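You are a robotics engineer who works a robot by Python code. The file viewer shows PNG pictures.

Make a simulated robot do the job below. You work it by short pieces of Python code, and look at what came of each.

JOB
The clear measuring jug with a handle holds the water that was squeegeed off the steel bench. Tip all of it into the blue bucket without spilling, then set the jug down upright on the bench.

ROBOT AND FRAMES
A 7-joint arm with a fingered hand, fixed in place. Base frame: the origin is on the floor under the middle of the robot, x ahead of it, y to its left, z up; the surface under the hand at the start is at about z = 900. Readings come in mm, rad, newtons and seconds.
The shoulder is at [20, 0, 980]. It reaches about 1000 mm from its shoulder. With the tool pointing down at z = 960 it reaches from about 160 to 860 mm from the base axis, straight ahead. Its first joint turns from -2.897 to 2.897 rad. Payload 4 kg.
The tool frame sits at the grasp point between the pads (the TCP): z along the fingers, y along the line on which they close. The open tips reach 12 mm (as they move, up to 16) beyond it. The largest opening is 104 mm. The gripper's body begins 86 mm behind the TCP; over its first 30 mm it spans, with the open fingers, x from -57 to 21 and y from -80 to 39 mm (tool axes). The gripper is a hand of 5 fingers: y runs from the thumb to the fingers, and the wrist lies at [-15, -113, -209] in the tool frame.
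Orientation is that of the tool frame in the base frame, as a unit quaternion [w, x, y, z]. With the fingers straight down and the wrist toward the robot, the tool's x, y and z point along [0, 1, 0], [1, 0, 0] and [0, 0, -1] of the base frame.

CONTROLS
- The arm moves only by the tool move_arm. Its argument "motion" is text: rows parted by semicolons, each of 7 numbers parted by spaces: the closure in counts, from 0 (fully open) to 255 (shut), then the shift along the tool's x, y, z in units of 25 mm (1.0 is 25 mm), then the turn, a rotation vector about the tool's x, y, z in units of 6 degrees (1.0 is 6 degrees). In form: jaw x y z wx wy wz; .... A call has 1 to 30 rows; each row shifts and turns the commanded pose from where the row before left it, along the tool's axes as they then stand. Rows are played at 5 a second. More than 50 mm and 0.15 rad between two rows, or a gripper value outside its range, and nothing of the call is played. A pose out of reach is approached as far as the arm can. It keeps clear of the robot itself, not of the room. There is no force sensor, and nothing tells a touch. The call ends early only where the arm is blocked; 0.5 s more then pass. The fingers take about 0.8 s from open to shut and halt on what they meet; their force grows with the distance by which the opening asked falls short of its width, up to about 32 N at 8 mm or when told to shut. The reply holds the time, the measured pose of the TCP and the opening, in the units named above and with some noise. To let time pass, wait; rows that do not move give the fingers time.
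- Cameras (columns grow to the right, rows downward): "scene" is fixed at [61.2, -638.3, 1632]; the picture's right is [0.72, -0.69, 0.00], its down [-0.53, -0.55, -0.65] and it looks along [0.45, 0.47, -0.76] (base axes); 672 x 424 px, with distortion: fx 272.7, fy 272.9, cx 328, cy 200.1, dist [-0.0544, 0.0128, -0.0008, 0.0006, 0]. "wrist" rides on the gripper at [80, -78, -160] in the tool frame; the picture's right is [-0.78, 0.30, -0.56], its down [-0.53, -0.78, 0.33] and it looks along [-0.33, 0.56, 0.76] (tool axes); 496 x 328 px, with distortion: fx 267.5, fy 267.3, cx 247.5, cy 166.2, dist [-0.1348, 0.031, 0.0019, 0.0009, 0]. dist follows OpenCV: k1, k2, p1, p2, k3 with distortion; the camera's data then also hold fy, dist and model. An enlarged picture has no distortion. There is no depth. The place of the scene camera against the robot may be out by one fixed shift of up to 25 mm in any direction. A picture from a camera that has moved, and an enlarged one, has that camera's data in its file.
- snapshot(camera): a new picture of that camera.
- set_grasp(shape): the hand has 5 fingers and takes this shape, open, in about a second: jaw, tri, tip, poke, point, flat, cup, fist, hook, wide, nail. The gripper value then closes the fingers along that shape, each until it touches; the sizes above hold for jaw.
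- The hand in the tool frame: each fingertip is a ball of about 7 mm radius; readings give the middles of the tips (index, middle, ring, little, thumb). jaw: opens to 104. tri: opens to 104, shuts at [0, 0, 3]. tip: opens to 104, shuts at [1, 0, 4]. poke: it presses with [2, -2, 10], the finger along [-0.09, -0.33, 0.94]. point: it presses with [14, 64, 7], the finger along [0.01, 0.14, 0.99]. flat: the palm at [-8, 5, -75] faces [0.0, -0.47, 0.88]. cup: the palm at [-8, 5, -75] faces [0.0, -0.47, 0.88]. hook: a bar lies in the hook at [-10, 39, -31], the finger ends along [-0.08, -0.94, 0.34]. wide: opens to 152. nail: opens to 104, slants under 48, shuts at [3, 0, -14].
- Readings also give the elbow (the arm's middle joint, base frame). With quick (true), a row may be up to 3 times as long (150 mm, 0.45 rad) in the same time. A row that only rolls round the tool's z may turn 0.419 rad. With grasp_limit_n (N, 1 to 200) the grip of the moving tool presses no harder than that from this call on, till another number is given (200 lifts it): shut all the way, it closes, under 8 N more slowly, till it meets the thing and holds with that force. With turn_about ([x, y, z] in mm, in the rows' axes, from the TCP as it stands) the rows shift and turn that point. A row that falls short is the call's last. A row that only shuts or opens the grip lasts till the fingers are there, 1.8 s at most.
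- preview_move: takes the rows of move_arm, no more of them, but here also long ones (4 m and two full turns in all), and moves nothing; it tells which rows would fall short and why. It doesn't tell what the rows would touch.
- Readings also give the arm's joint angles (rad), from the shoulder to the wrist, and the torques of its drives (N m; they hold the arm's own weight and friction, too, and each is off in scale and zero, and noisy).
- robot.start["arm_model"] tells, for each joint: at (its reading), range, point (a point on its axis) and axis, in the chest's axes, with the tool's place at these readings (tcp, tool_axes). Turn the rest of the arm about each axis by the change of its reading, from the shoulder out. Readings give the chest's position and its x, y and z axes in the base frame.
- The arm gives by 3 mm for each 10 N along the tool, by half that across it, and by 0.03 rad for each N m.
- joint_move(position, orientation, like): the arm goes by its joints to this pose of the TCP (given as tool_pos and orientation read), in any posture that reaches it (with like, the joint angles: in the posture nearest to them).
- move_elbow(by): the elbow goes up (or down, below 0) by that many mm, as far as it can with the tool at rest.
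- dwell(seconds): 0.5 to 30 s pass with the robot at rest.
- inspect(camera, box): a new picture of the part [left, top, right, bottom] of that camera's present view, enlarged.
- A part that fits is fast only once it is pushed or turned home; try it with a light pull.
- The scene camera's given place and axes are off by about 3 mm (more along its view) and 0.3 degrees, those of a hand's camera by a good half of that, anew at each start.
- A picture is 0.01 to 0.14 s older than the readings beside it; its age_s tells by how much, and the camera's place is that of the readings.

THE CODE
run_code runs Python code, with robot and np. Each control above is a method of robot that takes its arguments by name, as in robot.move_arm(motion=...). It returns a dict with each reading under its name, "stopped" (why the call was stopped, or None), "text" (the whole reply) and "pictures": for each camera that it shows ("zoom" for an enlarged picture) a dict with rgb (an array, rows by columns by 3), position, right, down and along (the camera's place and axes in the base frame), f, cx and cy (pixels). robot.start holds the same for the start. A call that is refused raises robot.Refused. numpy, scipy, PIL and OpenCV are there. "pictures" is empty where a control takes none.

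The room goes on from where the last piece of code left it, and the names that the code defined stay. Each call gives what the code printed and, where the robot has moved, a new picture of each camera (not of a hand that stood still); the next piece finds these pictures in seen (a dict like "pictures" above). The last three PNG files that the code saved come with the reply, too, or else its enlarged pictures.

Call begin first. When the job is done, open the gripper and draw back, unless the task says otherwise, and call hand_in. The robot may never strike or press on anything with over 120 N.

Request:
begin()

```text
The code runs in /workdir/runs/start0.
time: 0.0
tool_pos: [338.6, -101.3, 1397.2]
orientation: [0.001, 0.707, 0.707, 0.0]
width: 103.5
shape: jaw
fingertips: [[6.5, 57.5, 2.7], [-10.9, 58.8, 3.2], [-27.8, 58.7, -0.6], [-43.5, 57.0, -19.4], [-0.3, -59.0, 2.1]]
joint angles: [-0.878, -0.286, -0.824, 0.988, -0.213, 1.688, -0.093]
joint torques: [-0.13, 1.86, 1.95, -7.3, 0.1, -0.97, -0.03]
elbow: [-47.6, -85.2, 1344.6]
chest position: [-0.4, 0.8, 979.5]
chest axes: [[1.0, 0.0, 0.0], [0.0, 1.0, 0.0], [0.0, 0.0, 1.0]]
at 0 s; pictures: scene, wrist
```

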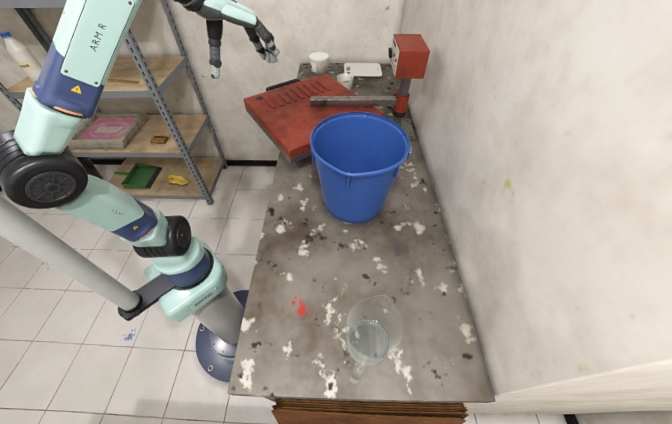

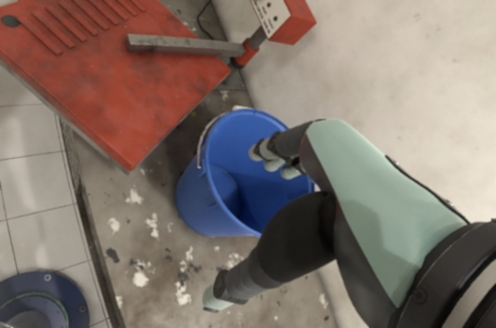

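```python
import numpy as np, json
s=robot.start
for k,v in s.items():
    if k not in('pictures','text'): print(k,v)
for c,p in s['pictures'].items():
    print(c,{k:(v if k!='rgb' else v.shape) for k,v in p.items()})
r=robot.inspect(camera='scene',box=[320,280,430,400])
print({k:(v if k!='rgb' else v.shape) for k,v in r['pictures']['zoom'].items()})
r2=robot.inspect(camera='scene',box=[290,90,430,240])
```

```text
stopped None
time 0.0
tool_pos [338.6, -101.3, 1397.2]
orientation [0.001, 0.707, 0.707, 0.0]
width 103.5
shape jaw
fingertips [[6.5, 57.5, 2.7], [-10.9, 58.8, 3.2], [-27.8, 58.7, -0.6], [-43.5, 57.0, -19.4], [-0.3, -59.0, 2.1]]
joint angles [-0.878, -0.286, -0.824, 0.988, -0.213, 1.688, -0.093]
joint torques [-0.13, 1.86, 1.95, -7.3, 0.1, -0.97, -0.03]
elbow [-47.6, -85.2, 1344.6]
chest position [-0.4, 0.8, 979.5]
chest axes [[1.0, 0.0, 0.0], [0.0, 1.0, 0.0], [0.0, 0.0, 1.0]]
arm_model {'at': [-0.87773, -0.28623, -0.82362, 0.98751, -0.21223, 1.68738, -0.0925], 'range': [[-2.86234, 2.86234], [-1.46608, 2.05949], [-2.56563, 2.56563], [0.03491, 2.6529], [-2.86234, 2.86234], [-2.00713, 2.00713], [-3.00197, 3.00197]], 'point': [[20.0, 0.0, -190.0], [20.0, 0.0, 0.0], [-0.6, -24.8, 109.4], [-48.5, -82.5, 364.5], [38.9, -93.7, 448.3], [224.8, -117.6, 626.2], [267.0, -117.6, 570.3]], 'axis': [[0.0, 0.0, -1.0], [-0.7692, 0.639, 0.0], [-0.1804, -0.2172, 0.9593], [-0.0731, 0.9756, 0.2071], [0.7193, -0.0922, 0.6885], [0.0741, 0.9957, 0.056], [0.6024, 0.0001, -0.7982]], 'slides': [False, False, False, False, False, False, False], 'tcp': [338.4, -102.5, 417.0], 'tool_axes': [[0.0003, 1.0, 0.0003], [1.0, -0.0003, 0.0007], [0.0007, 0.0003, -1.0]]}
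scene {'position': array([  61.2, -638.3, 1632. ]), 'right': array([ 0.7244, -0.6894,  0.    ]), 'down': array([-0.5252, -0.5519, -0.6478]), 'along': array([ 0.4465,  0.4693, -0.7618]), 'f': 272.7, 'cx': 328.0, 'cy': 200.1, 'fy': 272.9, 'dist': array([-0.0544,  0.0128, -0.0008,  0.0006,  0.    ]), 'model': 'radial', 'age_s': 0.072, 'rgb': (424, 672, 3)}
wrist {'position': array([ 262. ,  -20.9, 1556.3]), 'right': array([ 0.2953, -0.7763,  0.5569]), 'down': array([-0.7765, -0.5346, -0.3335]), 'along': array([ 0.5565, -0.334 , -0.7608]), 'f': 267.5, 'cx': 247.5, 'cy': 166.2, 'fy': 267.3, 'dist': array([-0.1348,  0.031 ,  0.0019,  0.0009,  0.    ]), 'model': 'radial', 'age_s': 0.051, 'rgb': (328, 496, 3)}
{'position': array([  61.2, -638.3, 1632. ]), 'right': array([ 0.7244, -0.6894,  0.    ]), 'down': array([-0.5252, -0.5519, -0.6478]), 'along': array([ 0.4465,  0.4693, -0.7618]), 'f': 909.4, 'cx': 174.0, 'cy': -267.7, 'age_s': 0.072, 'rgb': (422, 672, 3)}
at 0 s; pictures: 002_zoom.png, 003_zoom.png
```

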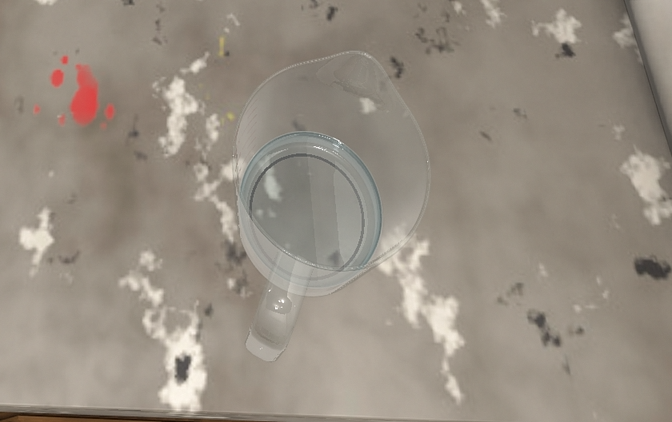

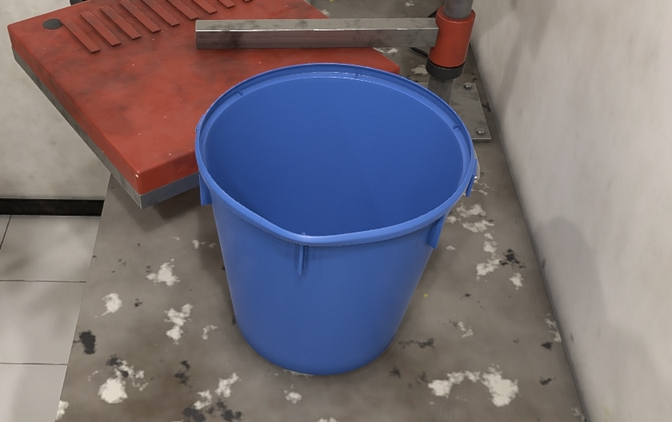

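```python
import cv2
from PIL import Image, ImageDraw
from scipy.spatial.transform import Rotation as Rot
np.set_printoptions(precision=3,suppress=True)
def K(p): return np.array([[p['f'],0,p['cx']],[0,p.get('fy',p['f']),p['cy']],[0,0,1.]])
def CR(p): return np.array([p['right'],p['down'],p['along']]).T
def ray(p,u,v):
    d=p.get('dist',np.zeros(5))
    xy=cv2.undistortPointsIter(np.array([[[u,v]]],float),K(p),np.array(d,float),None,None,(3,50,1e-9))[0,0]
    r=CR(p)@np.array([xy[0],xy[1],1]); return np.array(p['position'],float),r/np.linalg.norm(r)
def onz(p,u,v,z):
    o,r=ray(p,u,v); return o+r*(z-o[2])/r[2]
def proj(p,P):
    P=np.atleast_2d(np.array(P,float)); c=(P-p['position'])@CR(p)
    return cv2.projectPoints(c,np.zeros(3),np.zeros(3),K(p),np.array(p.get('dist',np.zeros(5)),float))[0][:,0]
def tri(*obs):
    A=np.zeros((3,3));b=np.zeros(3)
    rs=[ray(*o) for o in obs]
    for o,r in rs:
        M=np.eye(3)-np.outer(r,r);A+=M;b+=M@o
    P=np.linalg.solve(A,b)
    return P,[np.linalg.norm(np.cross(P-o,r)) for o,r in rs]
def q2R(q): return Rot.from_quat([q[1],q[2],q[3],q[0]]).as_matrix()
def R2q(R):
    q=Rot.from_matrix(R).as_quat(); return [float(q[3]),float(q[0]),float(q[1]),float(q[2])]
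zj=r['pictures']['zoom']; zb=r2['pictures']['zoom']; sc=s['pictures']['scene']; w0=s['pictures']['wrist']
for n,(u,v) in dict(fl=(229,393),fr=(494,402),bl=(300,63),br=(400,63),l=(272,200),r=(440,215)).items(): print(n,onz(sc,u,v,900))
print('jug bottom',[onz(zj,u,v,903) for u,v in [(250,210),(365,215),(305,155),(310,270)]])
for z in (1000,1030,1060): print('jug rim',z,[onz(zj,u,v,z) for u,v in [(234,165),(430,175),(355,51),(335,271),(265,355)]])
print('bucket bottom',[onz(zb,u,v,900) for u,v in [(320,375),(240,335),(398,335)]])
for z in (1100,1150,1200): print('b rim',z,[onz(zb,u,v,z) for u,v in [(195,140),(476,160),(330,64),(330,244)]])
z3=robot.inspect(camera='scene',box=[335,285,415,390])
```

```text
fl [ -63.015 -445.892  900.   ]
fr [ 351.244 -867.342  900.   ]
bl [1142.183  753.815  900.   ]
br [1602.715  322.14   900.   ]
l [347.164 -50.62  900.   ]
r [ 719.758 -497.63   900.   ]
jug bottom [array([ 214.104, -557.747,  903.   ]), array([ 272.107, -617.489,  903.   ]), array([ 271.574, -560.482,  903.   ]), array([ 216.764, -612.906,  903.   ])]
jug rim 1000 [array([ 205.552, -543.079, 1000.   ]), array([ 292.814, -634.449, 1000.   ]), array([ 321.09 , -549.668, 1000.   ]), array([ 206.65 , -627.089, 1000.   ]), array([ 144.758, -626.551, 1000.   ])]
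jug rim 1030 [array([ 198.7  , -547.599, 1030.   ]), array([ 281.819, -634.632, 1030.   ]), array([ 308.754, -553.875, 1030.   ]), array([ 199.745, -627.621, 1030.   ]), array([ 140.791, -627.109, 1030.   ])]
jug rim 1060 [array([ 191.848, -552.119, 1060.   ]), array([ 270.825, -634.815, 1060.   ]), array([ 296.417, -558.082, 1060.   ]), array([ 192.841, -628.153, 1060.   ]), array([ 136.825, -627.666, 1060.   ])]
bucket bottom [array([ 485.211, -320.629,  900.   ]), array([ 458.174, -211.573,  900.   ]), array([ 599.256, -345.838,  900.   ])]
b rim 1100 [array([ 507.108,  -86.608, 1100.   ]), array([ 708.835, -328.197, 1100.   ]), array([ 734.733,  -86.696, 1100.   ]), array([ 493.884, -305.745, 1100.   ])]
b rim 1150 [array([ 465.199, -138.458, 1150.   ]), array([ 647.967, -357.342, 1150.   ]), array([ 671.431, -138.538, 1150.   ]), array([ 453.218, -337.   , 1150.   ])]
b rim 1200 [array([ 423.29 , -190.309, 1200.   ]), array([ 587.099, -386.487, 1200.   ]), array([ 608.129, -190.381, 1200.   ]), array([ 412.553, -368.255, 1200.   ])]
at 0 s; pictures: 004_zoom.png
```

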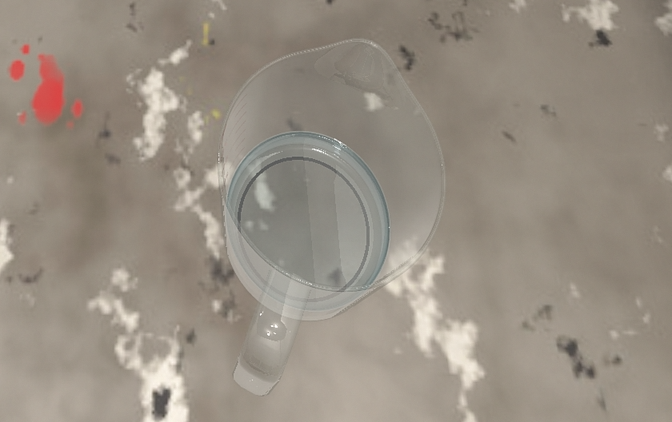

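```python
from scipy.optimize import least_squares
am=s['arm_model']; q0=np.array(am['at']); PT=np.array(am['point'])+[0,0,980]; AX=np.array(am['axis']); AX/=np.linalg.norm(AX,axis=1)[:,None]
RNG=np.array(am['range']); TCP0=np.array(am['tcp'])+[0,0,980]; RT0=Rot.from_matrix(np.array(am['tool_axes']).T).as_matrix()
def fk(q,full=False):
    R=np.eye(3);t=np.zeros(3);pts=[]
    for i in range(7):
        pts.append(R@PT[i]+t)
        Ri=Rot.from_rotvec(AX[i]*(q[i]-q0[i])).as_matrix()
        t=R@(PT[i]-Ri@PT[i])+t; R=R@Ri
    if full: return R@TCP0+t,R@RT0,np.array(pts)
    return R@TCP0+t,R@RT0
def ik(P,R,qi,w=0.3,qr=None):
    qr=qi if qr is None else qr
    def f(q):
        p,r=fk(q); return np.r_[p-P,300*Rot.from_matrix(r@R.T).as_rotvec(),w*(q-qr)]
    o=least_squares(f,np.clip(qi,RNG[:,0]+.051,RNG[:,1]-.051),bounds=(RNG[:,0]+.05,RNG[:,1]-.05))
    return o.x,np.linalg.norm(o.fun[:6])
print(fk(q0,True))
print('wrist in tool',[(RT0.T@(PT[i]-TCP0)) for i in (4,5,6)],RT0.T@AX[6])
for z in (700,800,850,900): print(z,onz(sc,130,303,z),onz(sc,192,298,z), onz(sc,180,238,z))
print(proj(sc,[[20,0,z] for z in (0,700,790,850,900,980)]))
z=robot.inspect(camera='scene',box=[0,120,300,400])
z=robot.inspect(camera='scene',box=[400,200,672,424])
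```

```text
(array([ 338.4, -102.5, 1397. ]), array([[ 0.   ,  1.   ,  0.001],
       [ 1.   , -0.   ,  0.   ],
       [ 0.   ,  0.001, -1.   ]]), array([[  20. ,    0. ,  790. ],
       [  20. ,    0. ,  980. ],
       [  -0.6,  -24.8, 1089.4],
       [ -48.5,  -82.5, 1344.5],
       [  38.9,  -93.7, 1428.3],
       [ 224.8, -117.6, 1606.2],
       [ 267. , -117.6, 1550.3]]))
wrist in tool [array([   8.72 , -299.481,  -31.507]), array([ -15.071, -113.449, -209.284]), array([ -15.075,  -71.288, -153.354])] [0.    0.602 0.799]
700 [-217.581   70.566  700.   ] [-46.158 -61.743 700.   ] [ 30.582 204.702 700.   ]
800 [-187.669   -5.492  800.   ] [ -34.639 -123.605  800.   ] [ 33.867 114.251 800.   ]
850 [-172.713  -43.522  850.   ] [ -28.88  -154.536  850.   ] [ 35.51   69.025 850.   ]
900 [-157.757  -81.551  900.   ] [ -23.12  -185.468  900.   ] [ 37.152  23.8   900.   ]
[[245.452 327.846]
 [200.863 274.012]
 [191.493 262.504]
 [184.467 253.831]
 [178.057 245.883]
 [166.571 231.565]]
at 0 s; pictures: 005_zoom.png, 006_zoom.png
```

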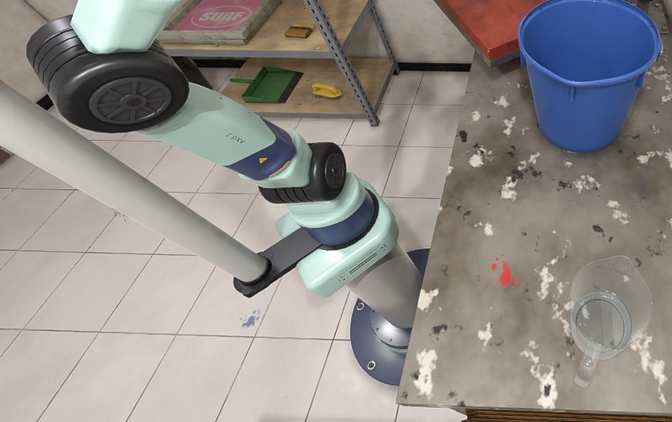

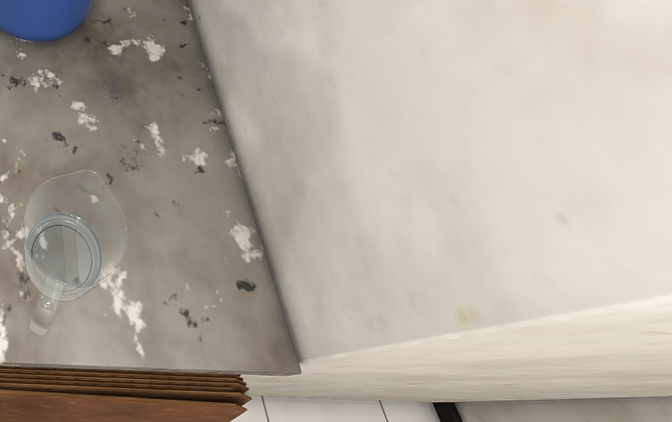

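```python
CAMP=np.array([80,-78,-160.]); 
Rs=q2R(s['orientation']); CAMR=Rs.T@CR(w0); print(CAMR, Rs.T@(w0['position']-s['tool_pos']))
st={'P':np.array(s['tool_pos'],float),'R':np.array([[0,1,0],[1,0,0],[0,0,-1.]]),'q':np.array(s['joint angles']),'jaw':0}
def U(deg): return np.array([np.cos(np.radians(deg)),np.sin(np.radians(deg)),0])
def RV(ax,deg): ax=np.array(ax,float); return Rot.from_rotvec(ax/np.linalg.norm(ax)*np.radians(deg)).as_matrix()
def Rdown(ydeg):
    y=U(ydeg);z=np.array([0,0,-1.]);return np.array([np.cross(y,z),y,z]).T
def Rside(zdeg,pitch=0):
    z=U(zdeg)*np.cos(np.radians(pitch))-np.array([0,0,1.])*np.sin(np.radians(pitch)); y=U(zdeg-90); return np.array([np.cross(y,z),y,z]).T
def interp(P0,R0,P1,R1,mm=25,deg=5):
    w=Rot.from_matrix(R0.T@R1).as_rotvec(); n=int(max(1,np.ceil(np.linalg.norm(P1-P0)/mm),np.ceil(np.degrees(np.linalg.norm(w))/deg)))
    return [(P0+(P1-P0)*k/n,R0@Rot.from_rotvec(w*k/n).as_matrix()) for k in range(1,n+1)]
def rows(poses,jaw,P,R):
    out=[]
    for P1,R1 in poses:
        d=R.T@(P1-P)/25; w=np.degrees(Rot.from_matrix(R.T@R1).as_rotvec())/6
        out.append(f"{jaw:.0f} "+" ".join(f"{x:.4f}" for x in np.r_[d,w])); P,R=P1,R1
    return out
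def show(r):
    global last
    last=r; st['q']=np.array(r['joint angles'])
    Rm=q2R(r['orientation'])
    print('t',r['time'],'stop',r['stopped'],'pos',r['tool_pos'],'err',np.array(r['tool_pos'])-st['P'],'rerr',np.degrees(Rot.from_matrix(Rm@st['R'].T).as_rotvec()),'w',r['width'],'\n q',r['joint angles'],'elbow',r['elbow'],'\n tq',r['joint torques'])
def play(poses,jaw=None,**kw):
    jaw=st['jaw'] if jaw is None else jaw
    for i in range(0,len(poses),30):
        ps=poses[i:i+30]
        r=robot.move_arm(motion="; ".join(rows(ps,jaw,st['P'],st['R'])),**kw)
        st['P'],st['R']=ps[-1]; st['jaw']=jaw
        show(r)
        if r['stopped']:
            print(r['text']); st['P']=np.array(r['tool_pos']); st['R']=q2R(r['orientation']); break
    return r
def go(P,R=None,mm=25,deg=5,**kw):
    R=st['R'] if R is None else R
    return play(interp(st['P'],st['R'],np.array(P,float),R,mm,deg),**kw)
def prev(poses):
    r=robot.preview_move(motion="; ".join(rows(poses,st['jaw'],st['P'],st['R']))); print(r['text']); return r
def sim(poses,q=None,every=3):
    q=st['q'] if q is None else q
    for i,(P,R) in enumerate(poses):
        q,e=ik(P,R,q)
        if i%every==0 or i==len(poses)-1:
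            pts=fk(q,True)[2]; print(i,q,round(e,1),'elb',pts[3].round(),'wr',pts[5].round())
    return q
P1=np.array([150,-470,1280.]);R1=Rdown(-67)
ps=interp(st['P'],st['R'],P1,R1); sim(ps); prev(ps)
```

```text
[[-0.777 -0.534 -0.333]
 [ 0.296 -0.777  0.555]
 [-0.555  0.333  0.762]] [  80.175  -76.375 -159.322]
0 [-0.827 -0.32  -0.788  1.025 -0.258  1.677 -0.062] 0.0 elb [ -61.  -88. 1341.] wr [ 214. -129. 1600.]
3 [-0.698 -0.399 -0.755  1.116 -0.361  1.644 -0.001] 0.0 elb [ -93.  -95. 1330.] wr [ 183. -169. 1580.]
6 [-0.599 -0.447 -0.79   1.177 -0.437  1.603  0.042] 0.0 elb [-116.  -93. 1323.] wr [ 157. -208. 1561.]
9 [-0.533 -0.468 -0.875  1.211 -0.497  1.552  0.077] 0.0 elb [-128.  -87. 1319.] wr [ 134. -250. 1541.]
12 [-0.51  -0.464 -1.011  1.219 -0.546  1.49   0.115] 0.0 elb [-128.  -83. 1320.] wr [ 116. -293. 1522.]
15 [-0.557 -0.45  -1.203  1.198 -0.593  1.428  0.168] 0.0 elb [-120.  -87. 1322.] wr [ 100. -339. 1502.]
17 [-0.637 -0.451 -1.355  1.166 -0.641  1.397  0.221] 0.0 elb [-113.  -99. 1322.] wr [  92. -371. 1489.]
every row is in reach
fingertips at the last pose, as now bent (base frame): [[178.0, -522.0, 1277.0], [163.0, -530.0, 1276.0], [147.0, -536.0, 1280.0], [133.0, -541.0, 1299.0], [127.0, -417.0, 1278.0]]
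at 0 s; pictures: scene, wrist
```

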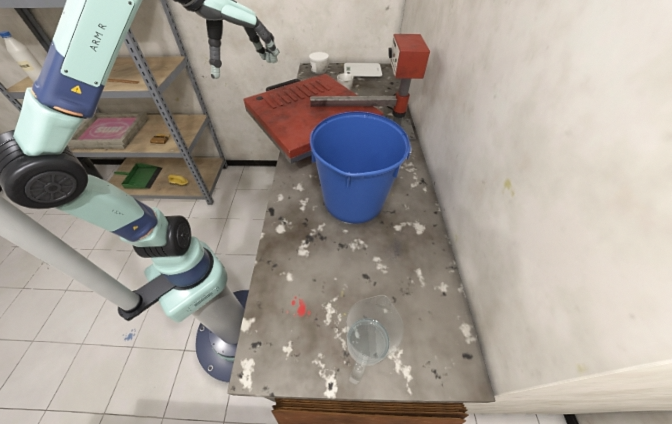

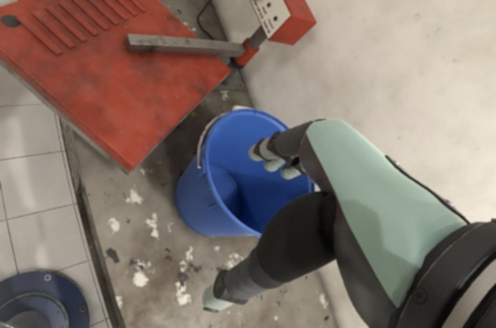

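```python
V={}
V['b0']=robot.inspect(camera='wrist',box=[160,90,340,250])['pictures']['zoom']
r=go([190,-430,1270.],Rdown(-67))
V['w1']=r['pictures']['wrist']
```

```text
t 3.8 stop None pos [187.1, -431.3, 1269.2] err [-2.9 -1.3 -0.8] rerr [ 0.069 -0.337 -0.155] w 103.5 
 q [-0.583, -0.452, -1.19, 1.283, -0.698, 1.391, 0.374] elbow [-120.1, -93.9, 1320.4] 
 tq [0.55, 6.84, 4.18, -7.95, -0.33, -0.98, 0.02]
Traceback (most recent call last):
  File "code5", line 5, in <module>
    V['w1']=r['pictures']['wrist']
            ~~~~~~~~~~~~~^^^^^^^^^
KeyError: 'wrist'
at 4 s; pictures: scene, wrist, 009_zoom.png
```

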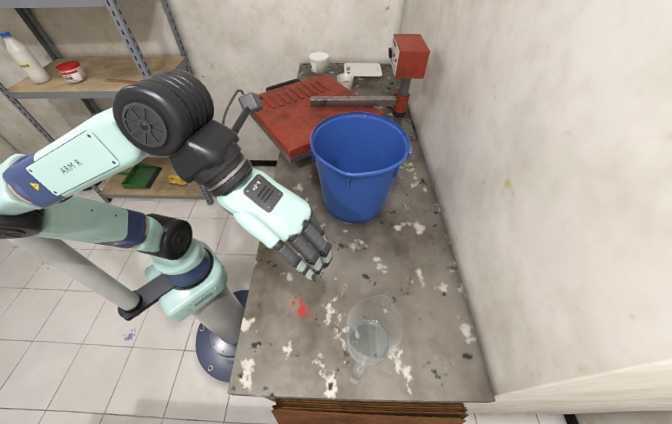

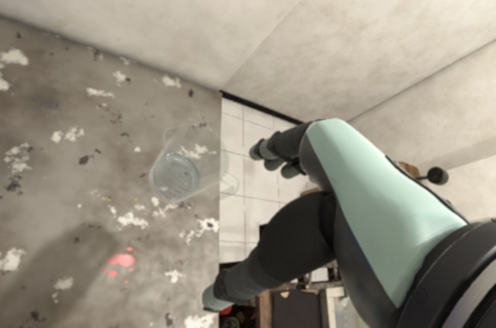

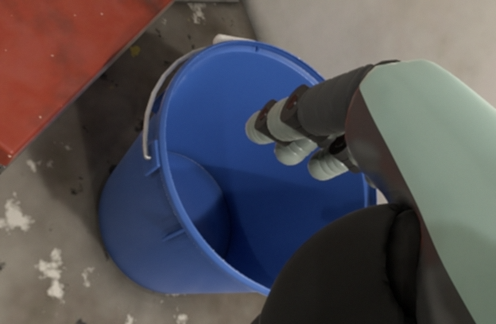

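```python
V['w1']=seen['wrist']
def zoom(cam,box,name,up=1):
    p=robot.inspect(camera=cam,box=[int(b) for b in box])['pictures']['zoom']; V[name]=p; return p
def save(p,fn,up=2,pts=None,lines=None,gain=1.0,crop=None):
    a=p['rgb'].astype(float)
    if gain!=1: m=a.mean((0,1)); a=(a-m)*gain+128
    im=Image.fromarray(np.clip(a,0,255).astype(np.uint8)); im=im.resize((im.width*up,im.height*up),Image.BICUBIC); d=ImageDraw.Draw(im)
    if pts is not None:
        for u,v in proj(p,pts): u=(u+.5)*up;v=(v+.5)*up; d.ellipse([u-1.5,v-1.5,u+1.5,v+1.5],fill=(255,0,0))
    im.save(fn)
p=zoom('wrist',[140,112,250,212],'j1'); save(p,'a.png',2,gain=1.8)
print({k:v for k,v in p.items() if k!='rgb'},p['rgb'].shape)
```

```text
{'position': array([ 232.9, -328.8, 1428.6]), 'right': array([-0.603, -0.575,  0.553]), 'down': array([-0.793,  0.509, -0.335]), 'along': array([-0.088, -0.641, -0.763]), 'f': 842.9, 'cx': 418.6, 'cy': 176.3, 'age_s': 0.047} (324, 496, 3)
at 4 s; pictures: a.png
```

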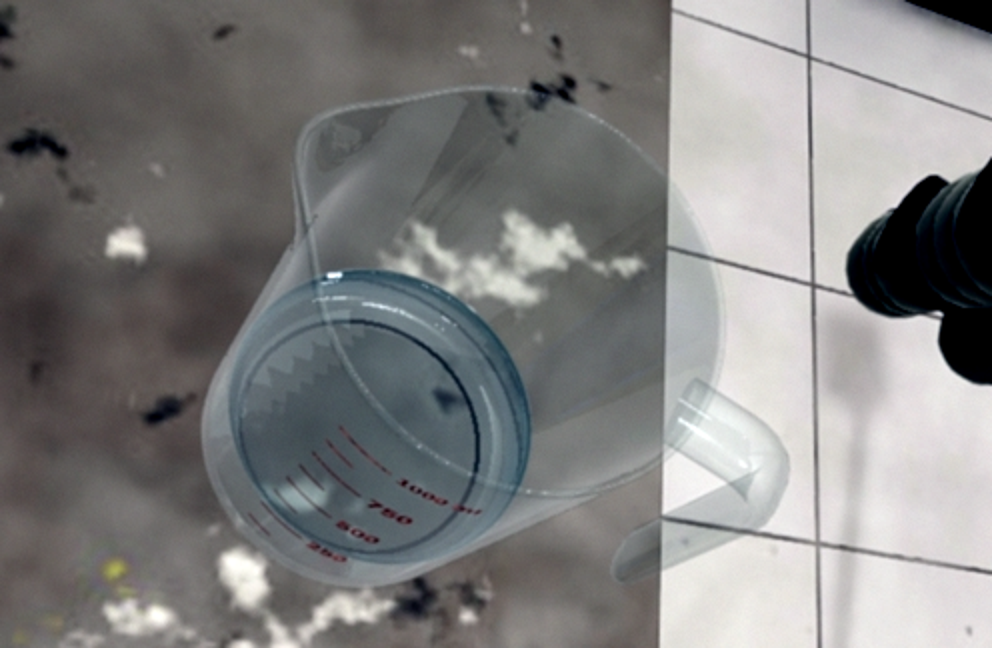

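```python
V['js']=z3['pictures']['zoom']; js=V['js']; j1=V['j1']
h=lambda u:u/2-.5
print('spout',tri((j1,h(308),h(125)),(js,362,40)))
print('handle end',tri((j1,h(622),h(572)),(js,255,388)))
print('handle bend',tri((j1,h(765),h(470)),(js,268,330)))
print('red spot',tri((V['w1'],122,260),(sc,302,309)))
print('corner',tri((V['w1'],221,91),(sc,493,401)))
def fitcirc(obs,x0):
    def f(x):
        out=[]
        for p,pts in obs:
            for u,v in pts:
                P=onz(p,u,v,x[2]); out.append(np.linalg.norm(P[:2]-x[:2])-x[3])
        return out
    o=least_squares(f,x0); return o.x,np.abs(o.fun).max()
rim1=[(h(u),h(v)) for u,v in [(500,88),(600,120),(670,185),(715,270),(722,340),(690,430),(620,482),(540,496),(450,465),(380,410),(335,330)]]
rims=[(222,140),(240,90),(270,62),(430,125),(444,190),(425,248),(385,283),(340,290),(280,272),(238,225),(221,180)]
print('rim',fitcirc([(j1,rim1),(js,rims)],[243,-587,1040,57]))
wat1=[(h(u),h(v)) for u,v in [(350,270),(430,285),(500,345),(531,430),(510,505),(270,305),(230,400),(250,480)]]
wats=[(300,131),(350,148),(380,185),(390,230),(378,272),(255,147),(230,190)]
print('water',fitcirc([(j1,wat1),(js,wats)],[243,-587,940,50]))
print('bucket rim',fitcirc([(zb,[(195,140),(215,100),(260,72),(330,64),(400,76),(450,105),(476,150)]),(V['b0'],[(160,130),(172,78),(200,52),(245,42),(290,55),(323,79),(170,185),(200,240),(240,278),(376,190)])],[555,-250,1140,140]))
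```

```text
spout (array([ 316.213, -557.892, 1036.278]), [np.float64(8.654393881620395), np.float64(8.654393881620297)])
handle end (array([ 161.123, -626.257,  904.385]), [np.float64(4.221783364725761), np.float64(4.221783364725814)])
handle bend (array([ 169.26 , -617.044, 1022.723]), [np.float64(5.621570148006568), np.float64(5.6215701480065565)])
red spot (array([ 188.41 , -408.341,  873.075]), [np.float64(5.410505565596976), np.float64(5.410505565597014)])
corner (array([ 371.487, -874.18 ,  880.694]), [np.float64(11.709791448370712), np.float64(11.709791448370833)])
rim (array([ 250.4  , -587.62 , 1033.343,   60.259]), np.float64(7.6377596094560545))
water (array([ 252.731, -587.052,  915.748,   50.223]), np.float64(6.671124904385088))
bucket rim (array([ 573.863, -238.85 , 1155.968,  138.343]), np.float64(9.285288775292173))
at 4 s; pictures: none, as the robot has not moved
```

```python
J=np.array([250,-587,965.])
R2=Rside(323,30); cam=J+300*U(112)+[0,0,195]; P2=cam-R2@CAMP; print(P2)
ps=interp(st['P'],st['R'],P2,R2); sim(ps); r=prev(ps)
```

```text
[ 169.393 -430.456 1010.718]
0 [-0.497 -0.473 -1.126  1.369 -0.708  1.318  0.465] 0.0 elb [-132.  -83. 1318.] wr [ 123. -326. 1459.]
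3 [-0.285 -0.538 -1.     1.617 -0.756  1.086  0.753] 0.0 elb [-167.  -55. 1306.] wr [ 100. -309. 1396.]
6 [-0.103 -0.564 -0.938  1.845 -0.825  0.837  1.058] 0.0 elb [-182.  -21. 1301.] wr [  85. -290. 1330.]
9 [ 0.101 -0.515 -0.893  2.052 -0.922  0.552  1.413] 0.0 elb [-166.   19. 1311.] wr [  76. -270. 1262.]
12 [ 0.5   -0.334 -0.699  2.235 -1.148  0.193  1.966] 0.0 elb [ -89.   60. 1339.] wr [  76. -250. 1193.]
15 [ 1.835 -0.188  0.484  2.387 -0.265 -0.227  1.497] 0.0 elb [  39.   69. 1353.] wr [  83. -232. 1125.]
16 [ 1.934 -0.15   0.611  2.427 -0.011 -0.321  1.339] 0.0 elb [  40.   53. 1356.] wr [  87. -226. 1102.]
every row is in reach
fingertips at the last pose, as now bent (base frame): [[139.0, -481.0, 1013.0], [132.0, -477.0, 998.0], [123.0, -470.0, 985.0], [105.0, -454.0, 982.0], [206.0, -385.0, 1008.0]]
at 4 s; pictures: scene, wrist
```

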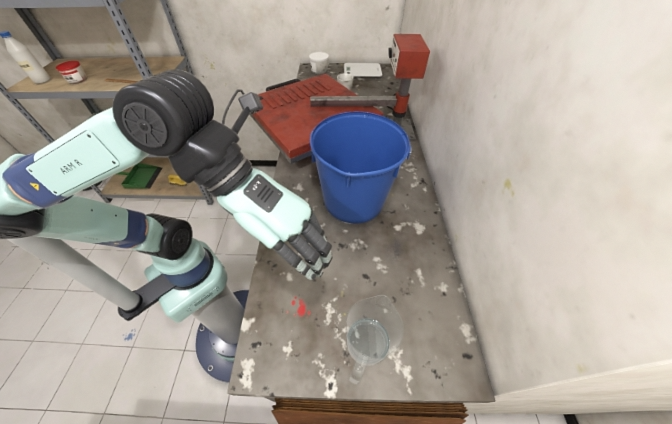

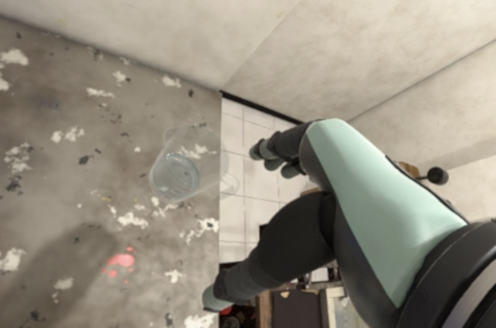

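```python
rng=np.random.default_rng(0)
def allik(P,R,n=60):
    out=[]
    for k in range(n):
        qi=rng.uniform(RNG[:,0]+.1,RNG[:,1]-.1); q,e=ik(P,R,qi,w=0.02)
        if e<1:
            el=fk(q,True)[2][3]
            if el[2]>1080: out.append((q,el))
    return sorted(out,key=lambda a:a[0][0])
Rg=Rside(292,12); Pg=np.array([250,-587,970.])
B=np.array([574,-239,1156.])
def pourpose(az,tilt,lip):
    # jug pose: spout azimuth az, tilt, lip position
    Rj=RV(U(az+90),tilt)@RV([0,0,1],az-22)
    lip0=np.r_[Pg[:2]+70*U(22)[:2],1040]
    return lip+Rj@(Pg-lip0),Rj@Rg
print('grasp')
for q,el in allik(Pg,Rg): print(q.round(2),el.round())
for az in (30,60):
  print('pour',az)
  P,R=pourpose(az,115,B-40*U(az)+[0,0,50]); print(P,P+R@[-15,-113,-209])
  for q,el in allik(P,R,40): print(q.round(2),el.round())
```

```text
grasp
[-2.81 -0.72  2.37  1.92  1.26 -0.68  1.05] [ 258.  -81. 1265.]
[-2.7  -0.66  2.52  1.92  1.23 -0.76  1.01] [ 232.  -99. 1279.]
[-2.7  -0.66  2.52  1.92  1.23 -0.76  1.01] [ 232.  -99. 1279.]
[-2.7  -0.66  2.52  1.92  1.23 -0.76  1.01] [ 232.  -99. 1279.]
[-0.    1.28 -1.41  1.92  1.08 -0.08  1.71] [ 384.    2. 1089.]
[-0.    1.27 -1.41  1.92 -2.04  0.08 -1.46] [ 383.    1. 1091.]
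[ 0.    1.25 -1.39  1.92 -1.95  0.1  -1.57] [ 381.   -0. 1100.]
[ 0.02  1.16 -1.32  1.92 -1.82  0.19 -1.77] [ 368.   -8. 1133.]
[ 0.03  1.12 -1.29  1.92  1.34 -0.23  1.33] [ 362.  -12. 1146.]
[ 0.17  0.87 -1.02  1.92 -1.82  0.5  -2.  ] [ 306.  -48. 1225.]
[ 0.26  0.78 -0.88  1.92  1.29 -0.61  1.09] [ 278.  -67. 1251.]
[ 0.47  0.65 -0.59  1.92 -1.92  0.78 -2.14] [ 226. -104. 1282.]
[ 0.53  0.63 -0.51  1.92 -1.93  0.82 -2.17] [ 213. -113. 1287.]
[ 0.61  0.61 -0.41  1.92  1.19 -0.87  0.95] [ 198. -124. 1292.]
[ 0.76  0.58 -0.22  1.92  1.15 -0.95  0.91] [ 171. -143. 1298.]
[ 0.95  0.57  0.01  1.92  1.11 -1.05  0.85] [ 139. -166. 1300.]
[ 1.09  0.58  0.19  1.92  1.07 -1.12  0.81] [ 115. -184. 1299.]
[ 1.17  0.59  0.29  1.92  1.05 -1.16  0.79] [ 101. -194. 1296.]
[ 1.23  0.6   0.35  1.92  1.04 -1.18  0.77] [  92. -201. 1294.]
[ 1.27  0.61  0.41  1.92  1.02 -1.21  0.76] [  84. -207. 1292.]
[ 1.35  0.63  0.5   1.92 -2.14  1.25 -2.41] [  70. -218. 1287.]
[ 1.38  0.64  0.55  1.92  0.99 -1.27  0.72] [  63. -223. 1285.]
[ 1.4   0.65  0.57  1.92 -2.16  1.28 -2.43] [  59. -225. 1283.]
[ 1.46  0.67  0.65  1.92  0.95 -1.32  0.68] [  46. -235. 1277.]
[ 1.53  0.71  0.74  1.92 -2.22  1.36 -2.49] [  31. -247. 1268.]
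[ 1.7   0.85  1.    1.92  0.81 -1.5   0.53] [ -16. -283. 1230.]
[ 1.82  1.05  1.22  1.92  0.65 -1.65  0.36] [ -61. -319. 1169.]
[ 1.82  1.05  1.22  1.92 -2.49  1.65 -2.78] [ -61. -320. 1169.]
[ 1.87  1.21  1.36  1.92  0.52 -1.74  0.22] [ -84. -340. 1115.]
pour 30
[ 510.037 -275.929 1299.025] [ 387.493 -107.02  1184.449]
[-1.72 -0.36 -1.8   1.93 -2.79  1.42  1.71] [  40. -131. 1336.]
[-0.89  0.84 -1.72  1.93  0.69 -0.8  -0.37] [ 199.  220. 1233.]
[-0.88  0.86 -1.73  1.93  0.69 -0.79 -0.35] [ 203.  223. 1227.]
[-0.76  1.25 -1.96  1.93 -2.59  0.55 -2.95] [ 282.  248. 1099.]
[-0.75  1.27 -1.97  1.93 -2.61  0.53 -2.91] [ 286.  247. 1091.]
[-0.63  0.2  -1.02  1.93 -2.57  1.2   2.16] [  82.   46. 1352.]
[-0.56  0.18 -0.93  1.93 -2.58  1.21  2.13] [  79.   37. 1353.]
[-0.55  0.18 -0.92  1.93  0.56 -1.21 -1.01] [  79.   36. 1354.]
[-0.26  0.14 -0.59  1.93  0.54 -1.25 -1.07] [  71.   13. 1356.]
[-0.24  0.14 -0.57  1.93  0.54 -1.25 -1.07] [  70.   13. 1356.]
[ 0.22  0.12 -0.07  1.93 -2.63  1.28  2.02] [  63.   -9. 1357.]
[ 0.66  0.13  0.4   1.93 -2.66  1.3   1.97] [  58.  -29. 1357.]
[ 0.77  0.13  0.53  1.93 -2.66  1.31  1.95] [  56.  -35. 1357.]
[ 1.41  0.34  1.33  1.93  0.35 -1.41 -1.42] [  40. -126. 1338.]
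[ 1.41  1.    1.81  1.93 -0.05 -1.51 -2.08] [  70. -317. 1184.]
pour 60
[ 537.071 -302.963 1299.025] [ 346.49  -217.955 1184.449]
[-1.5  -0.34 -1.9   1.9  -0.24 -1.09 -0.68] [  11. -127. 1338.]
[-1.44 -0.99 -1.36  1.9  -0.3  -0.9  -1.43] [ -22. -314. 1190.]
[-0.57  0.65 -1.57  1.9   0.02 -1.2   0.3 ] [ 213.  124. 1283.]
[-0.56  0.83 -1.68  1.9   0.07 -1.19  0.49] [ 258.  148. 1237.]
[-0.56  0.51 -1.45  1.9  -0.03 -1.2   0.14] [ 177.   97. 1312.]
[ 0.34  0.15 -0.27  1.9  -0.16 -1.15 -0.32] [  72.  -18. 1356.]
[ 0.55  0.14 -0.04  1.9  -0.17 -1.15 -0.35] [  66.  -28. 1356.]
[ 0.8   0.14  0.23  1.9  -0.18 -1.14 -0.39] [  58.  -39. 1356.]
[ 1.66  1.13  1.86  1.9  -0.29 -0.86 -1.61] [ -11. -342. 1143.]
[ 1.74  0.81  1.67  1.9  -0.3  -0.96 -1.21] [ -26. -271. 1243.]
[ 1.75  0.73  1.62  1.9  -0.3  -0.98 -1.12] [ -24. -248. 1264.]
[ 2.58 -0.54  1.66  1.9  -0.02 -1.2   0.18] [ 187.  105. 1305.]
[ 2.72 -1.28  1.18  1.9   0.21 -1.12  0.99] [ 352.  150. 1089.]
at 4 s; pictures: none, as the robot has not moved
```

```python
R2=Rside(320,33); cam=J+290*U(112)+[0,0,250]; P2=cam-R2@CAMP; print(P2)
qv,e=ik(P2,R2,np.array([1.2,0.2,0.1,2.2,0.6,-0.6,0.8]),w=.1); print(qv,e)
for t in np.linspace(0,1,9):
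    P,R,pts=fk(st['q']*(1-t)+qv*t,True); print(P.round(),'elb',pts[3].round(),'wr',pts[5].round())
```

```text
[ 160.643 -436.115 1060.764]
[ 1.684 -0.253  0.362  2.321  0.718 -0.074  0.604] 0.000275746697439172
[ 189. -431. 1269.] elb [-118.  -91. 1322.] wr [ 130. -333. 1478.]
[ 210. -403. 1271.] elb [-130.  -46. 1326.] wr [ 116. -300. 1465.]
[ 236. -378. 1267.] elb [-129.   -2. 1330.] wr [ 114. -272. 1443.]
[ 260. -362. 1254.] elb [-115.   37. 1333.] wr [ 120. -251. 1412.]
[ 278. -360. 1232.] elb [ -92.   69. 1337.] wr [ 127. -240. 1372.]
[ 282. -372. 1200.] elb [ -62.   91. 1340.] wr [ 130. -237. 1324.]
[ 266. -395. 1160.] elb [ -30.  102. 1343.] wr [ 126. -237. 1272.]
[ 226. -420. 1113.] elb [   2.  103. 1345.] wr [ 113. -237. 1217.]
[ 161. -436. 1061.] elb [  31.   95. 1348.] wr [  93. -231. 1162.]
at 4 s; pictures: none, as the robot has not moved
```

```python
def jmove(P,R,like):
    r=robot.joint_move(position=[float(x) for x in P],orientation=R2q(R),like=[float(x) for x in like])
    st['P'],st['R']=np.array(P,float),R; show(r); return r
def zoomat(cam,P,rad,name,gain=1.8,fn='a.png',pts=None):
    p=robot.snapshot(camera=cam)['pictures'][cam]; V[name+'_full']=p
    u,v=proj(p,P)[0]; d=rad*p['f']/((np.array(P)-p['position'])@p['along'])
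    H,W=p['rgb'].shape[:2]
    z=zoom(cam,[max(0,u-d),max(0,v-d),min(W,u+d),min(H,v+d)],name); save(z,fn,2,gain=gain,pts=pts); return z
jmove(P2,R2,qv)
z=zoomat('wrist',J+[-15,-6,0],115,'j2')
```

```text
t 9.4 stop None pos [160.1, -436.7, 1060.4] err [-0.543 -0.585 -0.364] rerr [-0.089  0.084  0.012] w 103.8 
 q [1.71, -0.255, 0.386, 2.323, 0.63, -0.073, 0.693] elbow [31.8, 98.1, 1346.2] 
 tq [-0.44, -3.98, -0.83, -8.96, -0.14, -1.09, -0.09]
at 9 s; pictures: scene, wrist, a.png
```

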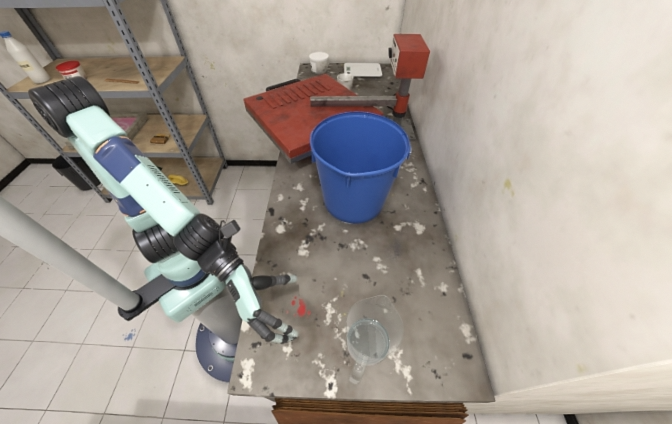

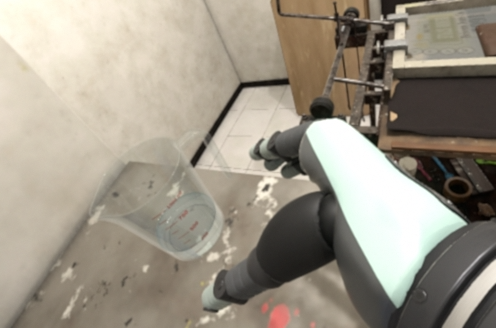

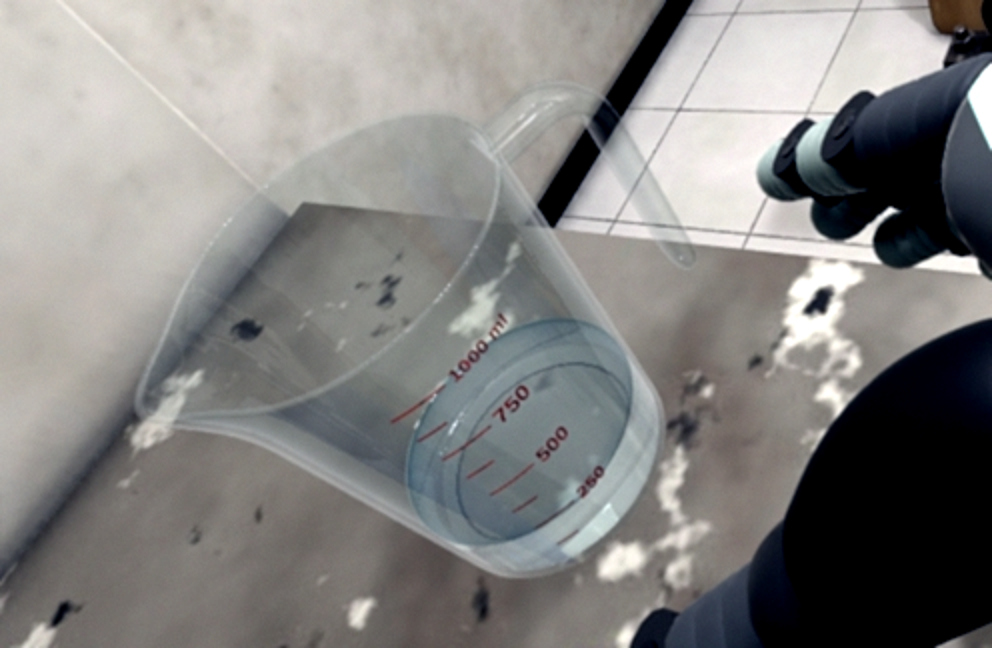

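```python
j2=V['j2']; w2=V['j2_full']
H=lambda pts:[(h(u),h(v)) for u,v in pts]
print('spout',tri((j1,h(308),h(125)),(j2,h(140),h(405))))
print('handle end',tri((j1,h(622),h(572)),(j2,h(686),h(262))))
print('red spot',tri((V['w1'],122,260),(w2,279,316)))
print('corner',tri((V['w1'],221,91),(j2,h(302),h(203))))
print('250 mark',tri((j1,h(327),h(553)),(j2,h(591),h(481))),'500',tri((j1,h(358),h(533)),(j2,h(551),h(444))),'750',tri((j1,h(389),h(513)),(j2,h(511),h(403))))
rim2=H([(200,265),(260,190),(340,135),(420,114),(475,125),(498,175),(487,235),(440,300),(380,355),(310,395)])
print('rim',fitcirc([(j1,rim1),(j2,rim2)],[243,-587,1040,57]))
wat2=H([(405,460),(430,400),(490,345),(560,319),(610,330),(632,380),(420,515)])
print('water',fitcirc([(j1,wat1),(j2,wat2)],[243,-587,940,50]))
base1=H([(203,430),(215,495),(260,555),(320,582),(380,584)]); base2=H([(664,420),(652,475),(615,530),(560,568),(510,578)])
print('base',fitcirc([(j1,base1),(j2,base2)],[243,-587,900,50]))
for z in (880,890,900): print(z,fitcirc([(j1,base1),(j2,base2)],[243,-587,z,50]))
```

```text
spout (array([ 324.246, -558.783, 1040.187]), [np.float64(0.5829405359039807), np.float64(0.5829405359039777)])
handle end (array([ 169.44 , -612.786,  929.946]), [np.float64(1.3821693902622996), np.float64(1.3821693902623189)])
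red spot (array([ 193.152, -410.091,  894.097]), [np.float64(2.817438946883173), np.float64(2.8174389468833856)])
corner (array([ 380.954, -875.23 ,  886.974]), [np.float64(0.9141237048043972), np.float64(0.9141237048043811)])
250 mark (array([ 233.857, -535.999,  932.07 ]), [np.float64(0.8678499312468807), np.float64(0.8678499312468786)]) 500 (array([ 233.211, -533.8  ,  963.105]), [np.float64(1.1133534889218009), np.float64(1.1133534889218435)]) 750 (array([ 232.303, -532.237,  991.078]), [np.float64(0.8860050037343348), np.float64(0.8860050037344767)])
rim (array([ 258.05 , -584.842, 1038.701,   59.34 ]), np.float64(1.7021621667991553))
water (array([ 257.912, -583.801,  925.663,   49.758]), np.float64(2.5049756916661465))
base (array([ 257.847, -581.89 ,  898.44 ,   49.57 ]), np.float64(1.3098446201130471))
880 (array([ 257.847, -581.89 ,  898.44 ,   49.57 ]), np.float64(1.309844504768236))
890 (array([ 257.847, -581.89 ,  898.44 ,   49.57 ]), np.float64(1.3098447095293295))
900 (array([ 257.847, -581.89 ,  898.44 ,   49.57 ]), np.float64(1.3098446201130471))
at 9 s; pictures: none, as the robot has not moved
```

```python
J=np.array([258,-584,965.])
R3=Rside(285,38); cam=J+250*U(77)+[0,0,260]; P3=cam-R3@CAMP; print(P3)
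ps=interp(st['P'],st['R'],P3,R3); sim(ps,every=2)
# handle profile in its plane
def onplane(p,u,v,P0,n):
    o,r=ray(p,u,v); return o+r*((P0-o)@n)/(r@n)
for off in (0,8):
  print('off',off)
  for nm,(u,v) in dict(in_top=(585,125),in_mid=(620,185),in_end=(668,258),out_top=(605,98),out_mid=(650,170),out_end=(696,255),top=(545,82),under=(560,116),att_top=(487,125),att_bot=(508,162),body1=(560,232),body2=(625,340)).items():
    P=onplane(j2,h(u),h(v),J+off*U(110),U(110)); print(nm,round((P-J)@U(200),1),round(P[2],1))
```

```text
[ 258.78  -434.806 1063.453]
0 [ 2.19  -0.371  0.86   2.301  0.724 -0.002  0.782] 0.0 elb [ 100.  112. 1334.] wr [ 121. -227. 1165.]
2 [ 2.543 -0.718  1.157  2.232  0.801  0.224  1.039] 0.0 elb [ 227.  141. 1266.] wr [ 179. -224. 1170.]
4 [ 2.666 -1.021  1.194  2.129  0.782  0.488  1.314] 0.0 elb [ 308.  148. 1179.] wr [ 238. -225. 1174.]
6 [ 2.743 -1.217  1.186  1.999  0.72   0.735  1.554] 0.0 elb [ 349.  138. 1112.] wr [ 295. -232. 1179.]
7 [ 2.778 -1.283  1.18   1.926  0.686  0.852  1.657] 0.0 elb [ 361.  130. 1088.] wr [ 323. -237. 1180.]
off 0
in_top 89.0 1011.6
in_mid 87.4 980.4
in_end 87.2 935.0
out_top 100.7 1014.8
out_mid 100.6 976.1
out_end 98.0 925.1
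top 85.6 1035.6
under 83.3 1021.3
att_top 61.0 1037.1
att_bot 59.0 1020.7
body1 58.5 982.7
body2 52.5 917.3
off 8
in_top 87.0 1017.1
in_mid 85.5 986.8
in_end 85.2 942.7
out_top 98.4 1020.3
out_mid 98.3 982.6
out_end 95.7 933.0
top 83.8 1040.5
under 81.5 1026.6
att_top 59.8 1042.0
att_bot 57.9 1026.0
body1 57.4 989.1
body2 51.5 925.5
at 9 s; pictures: none, as the robot has not moved
```

```python
R3=Rside(290,42); cam=J+240*U(82)+[0,0,290]; P3=cam-R3@CAMP; print(P3)
qv,e=ik(P3,R3,np.array([0.9,0.2,0.0,1.9,1.0,-0.7,0.7]),w=.1); print(qv,e)
def jcheck(qv):
  for t in np.linspace(0,1,9):
    P,R,pts=fk(st['q']*(1-t)+qv*t,True); print(P.round(),'elb',pts[3].round(),'wr',pts[5].round(),'d bucket',np.linalg.norm(pts[5][:2]-B[:2]).round())
jcheck(qv)
```

```text
[ 240.464 -434.444 1088.488]
[ 0.824  0.025  0.1    1.931  2.033 -1.14  -0.297] 0.00010182780011001055
[ 161. -436. 1060.] elb [  33.   95. 1348.] wr [  93. -231. 1161.] d bucket 481.0
[ 180. -455. 1095.] elb [  22.   83. 1351.] wr [ 113. -239. 1170.] d bucket 461.0
[ 192. -471. 1123.] elb [  14.   70. 1353.] wr [ 134. -246. 1179.] d bucket 440.0
[ 199. -481. 1141.] elb [   9.   56. 1356.] wr [ 157. -251. 1187.] d bucket 417.0
[ 204. -487. 1148.] elb [   7.   42. 1357.] wr [ 181. -254. 1194.] d bucket 393.0
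[ 209. -487. 1145.] elb [   8.   28. 1359.] wr [ 207. -255. 1201.] d bucket 368.0
[ 216. -479. 1132.] elb [  11.   15. 1360.] wr [ 234. -253. 1207.] d bucket 341.0
[ 226. -462. 1113.] elb [  18.    3. 1360.] wr [ 262. -248. 1212.] d bucket 312.0
[ 240. -434. 1088.] elb [  26.   -7. 1360.] wr [ 290. -240. 1217.] d bucket 284.0
at 9 s; pictures: none, as the robot has not moved
```

```python
jmove(P3,R3,qv)
def circ(c,z,r,n=48): return np.array([[c[0]+r*np.cos(a),c[1]+r*np.sin(a),z] for a in np.linspace(0,2*np.pi,n,endpoint=False)])
def jugpts(c=(258,-584),az=200):
    c3=np.r_[c[0],c[1],0]
    hd=[c3+rr*U(az)+[0,0,zz] for rr in (88,100) for zz in range(930,1020,10)]
    return np.vstack([circ(c,1038.7,59.3),circ(c,898,49.6),hd,[c3-71*U(az)+[0,0,1040]]])
z=zoomat('wrist',J+[-15,-6,0],110,'j3',pts=jugpts())
```

```text
t 12.1 stop None pos [241.2, -433.7, 1088.3] err [ 0.736  0.744 -0.188] rerr [-0.044 -0.036  0.158] w 103.8 
 q [1.051, 0.026, 0.332, 1.932, 2.026, -1.145, -0.293] elbow [26.1, -7.3, 1359.5] 
 tq [0.43, -9.2, -0.12, -9.03, -0.93, -0.19, -0.12]
at 12 s; pictures: scene, wrist, a.png
```

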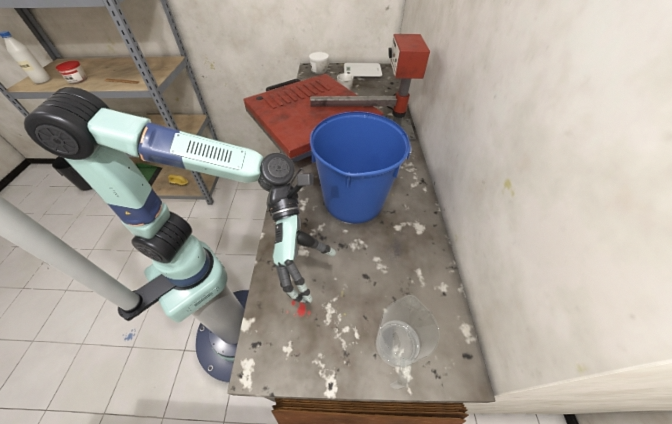

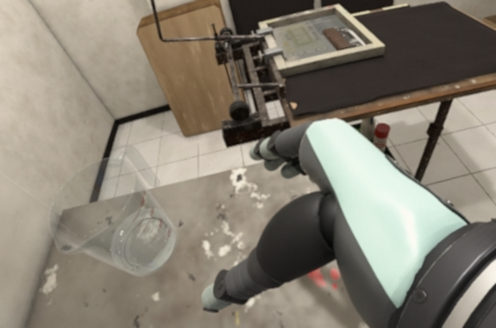

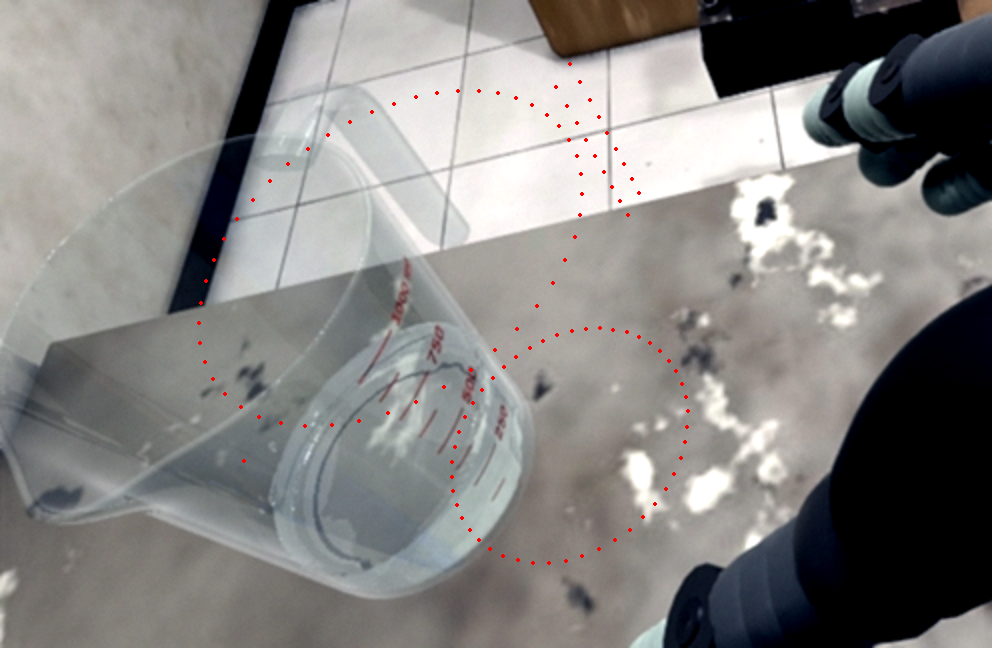

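```python
print(last['text'])
robot.dwell(seconds=3)
p=zoom('scene',[330,275,460,395],'s4'); save(p,'b.png',2,gain=1.5)
z=zoomat('wrist',[300,-630,965],115,'j3',gain=1.6)
```

```text
time: 12.1
tool_pos: [241.2, -433.7, 1088.3]
orientation: [0.233, 0.749, -0.523, 0.334]
width: 103.8
shape: jaw
fingertips: [[6.5, 57.5, 2.7], [-10.9, 58.8, 3.2], [-27.8, 58.7, -0.6], [-43.5, 57.0, -19.4], [-0.3, -59.0, 2.1]]
joint angles: [1.051, 0.026, 0.332, 1.932, 2.026, -1.145, -0.293]
joint torques: [0.43, -9.2, -0.12, -9.03, -0.93, -0.19, -0.12]
elbow: [26.1, -7.3, 1359.5]
chest position: [-0.4, 0.8, 979.5]
chest axes: [[1.0, 0.0, 0.0], [0.0, 1.0, 0.0], [0.0, 0.0, 1.0]]
at 18 s; pictures: scene, wrist, b.png, a.png
```

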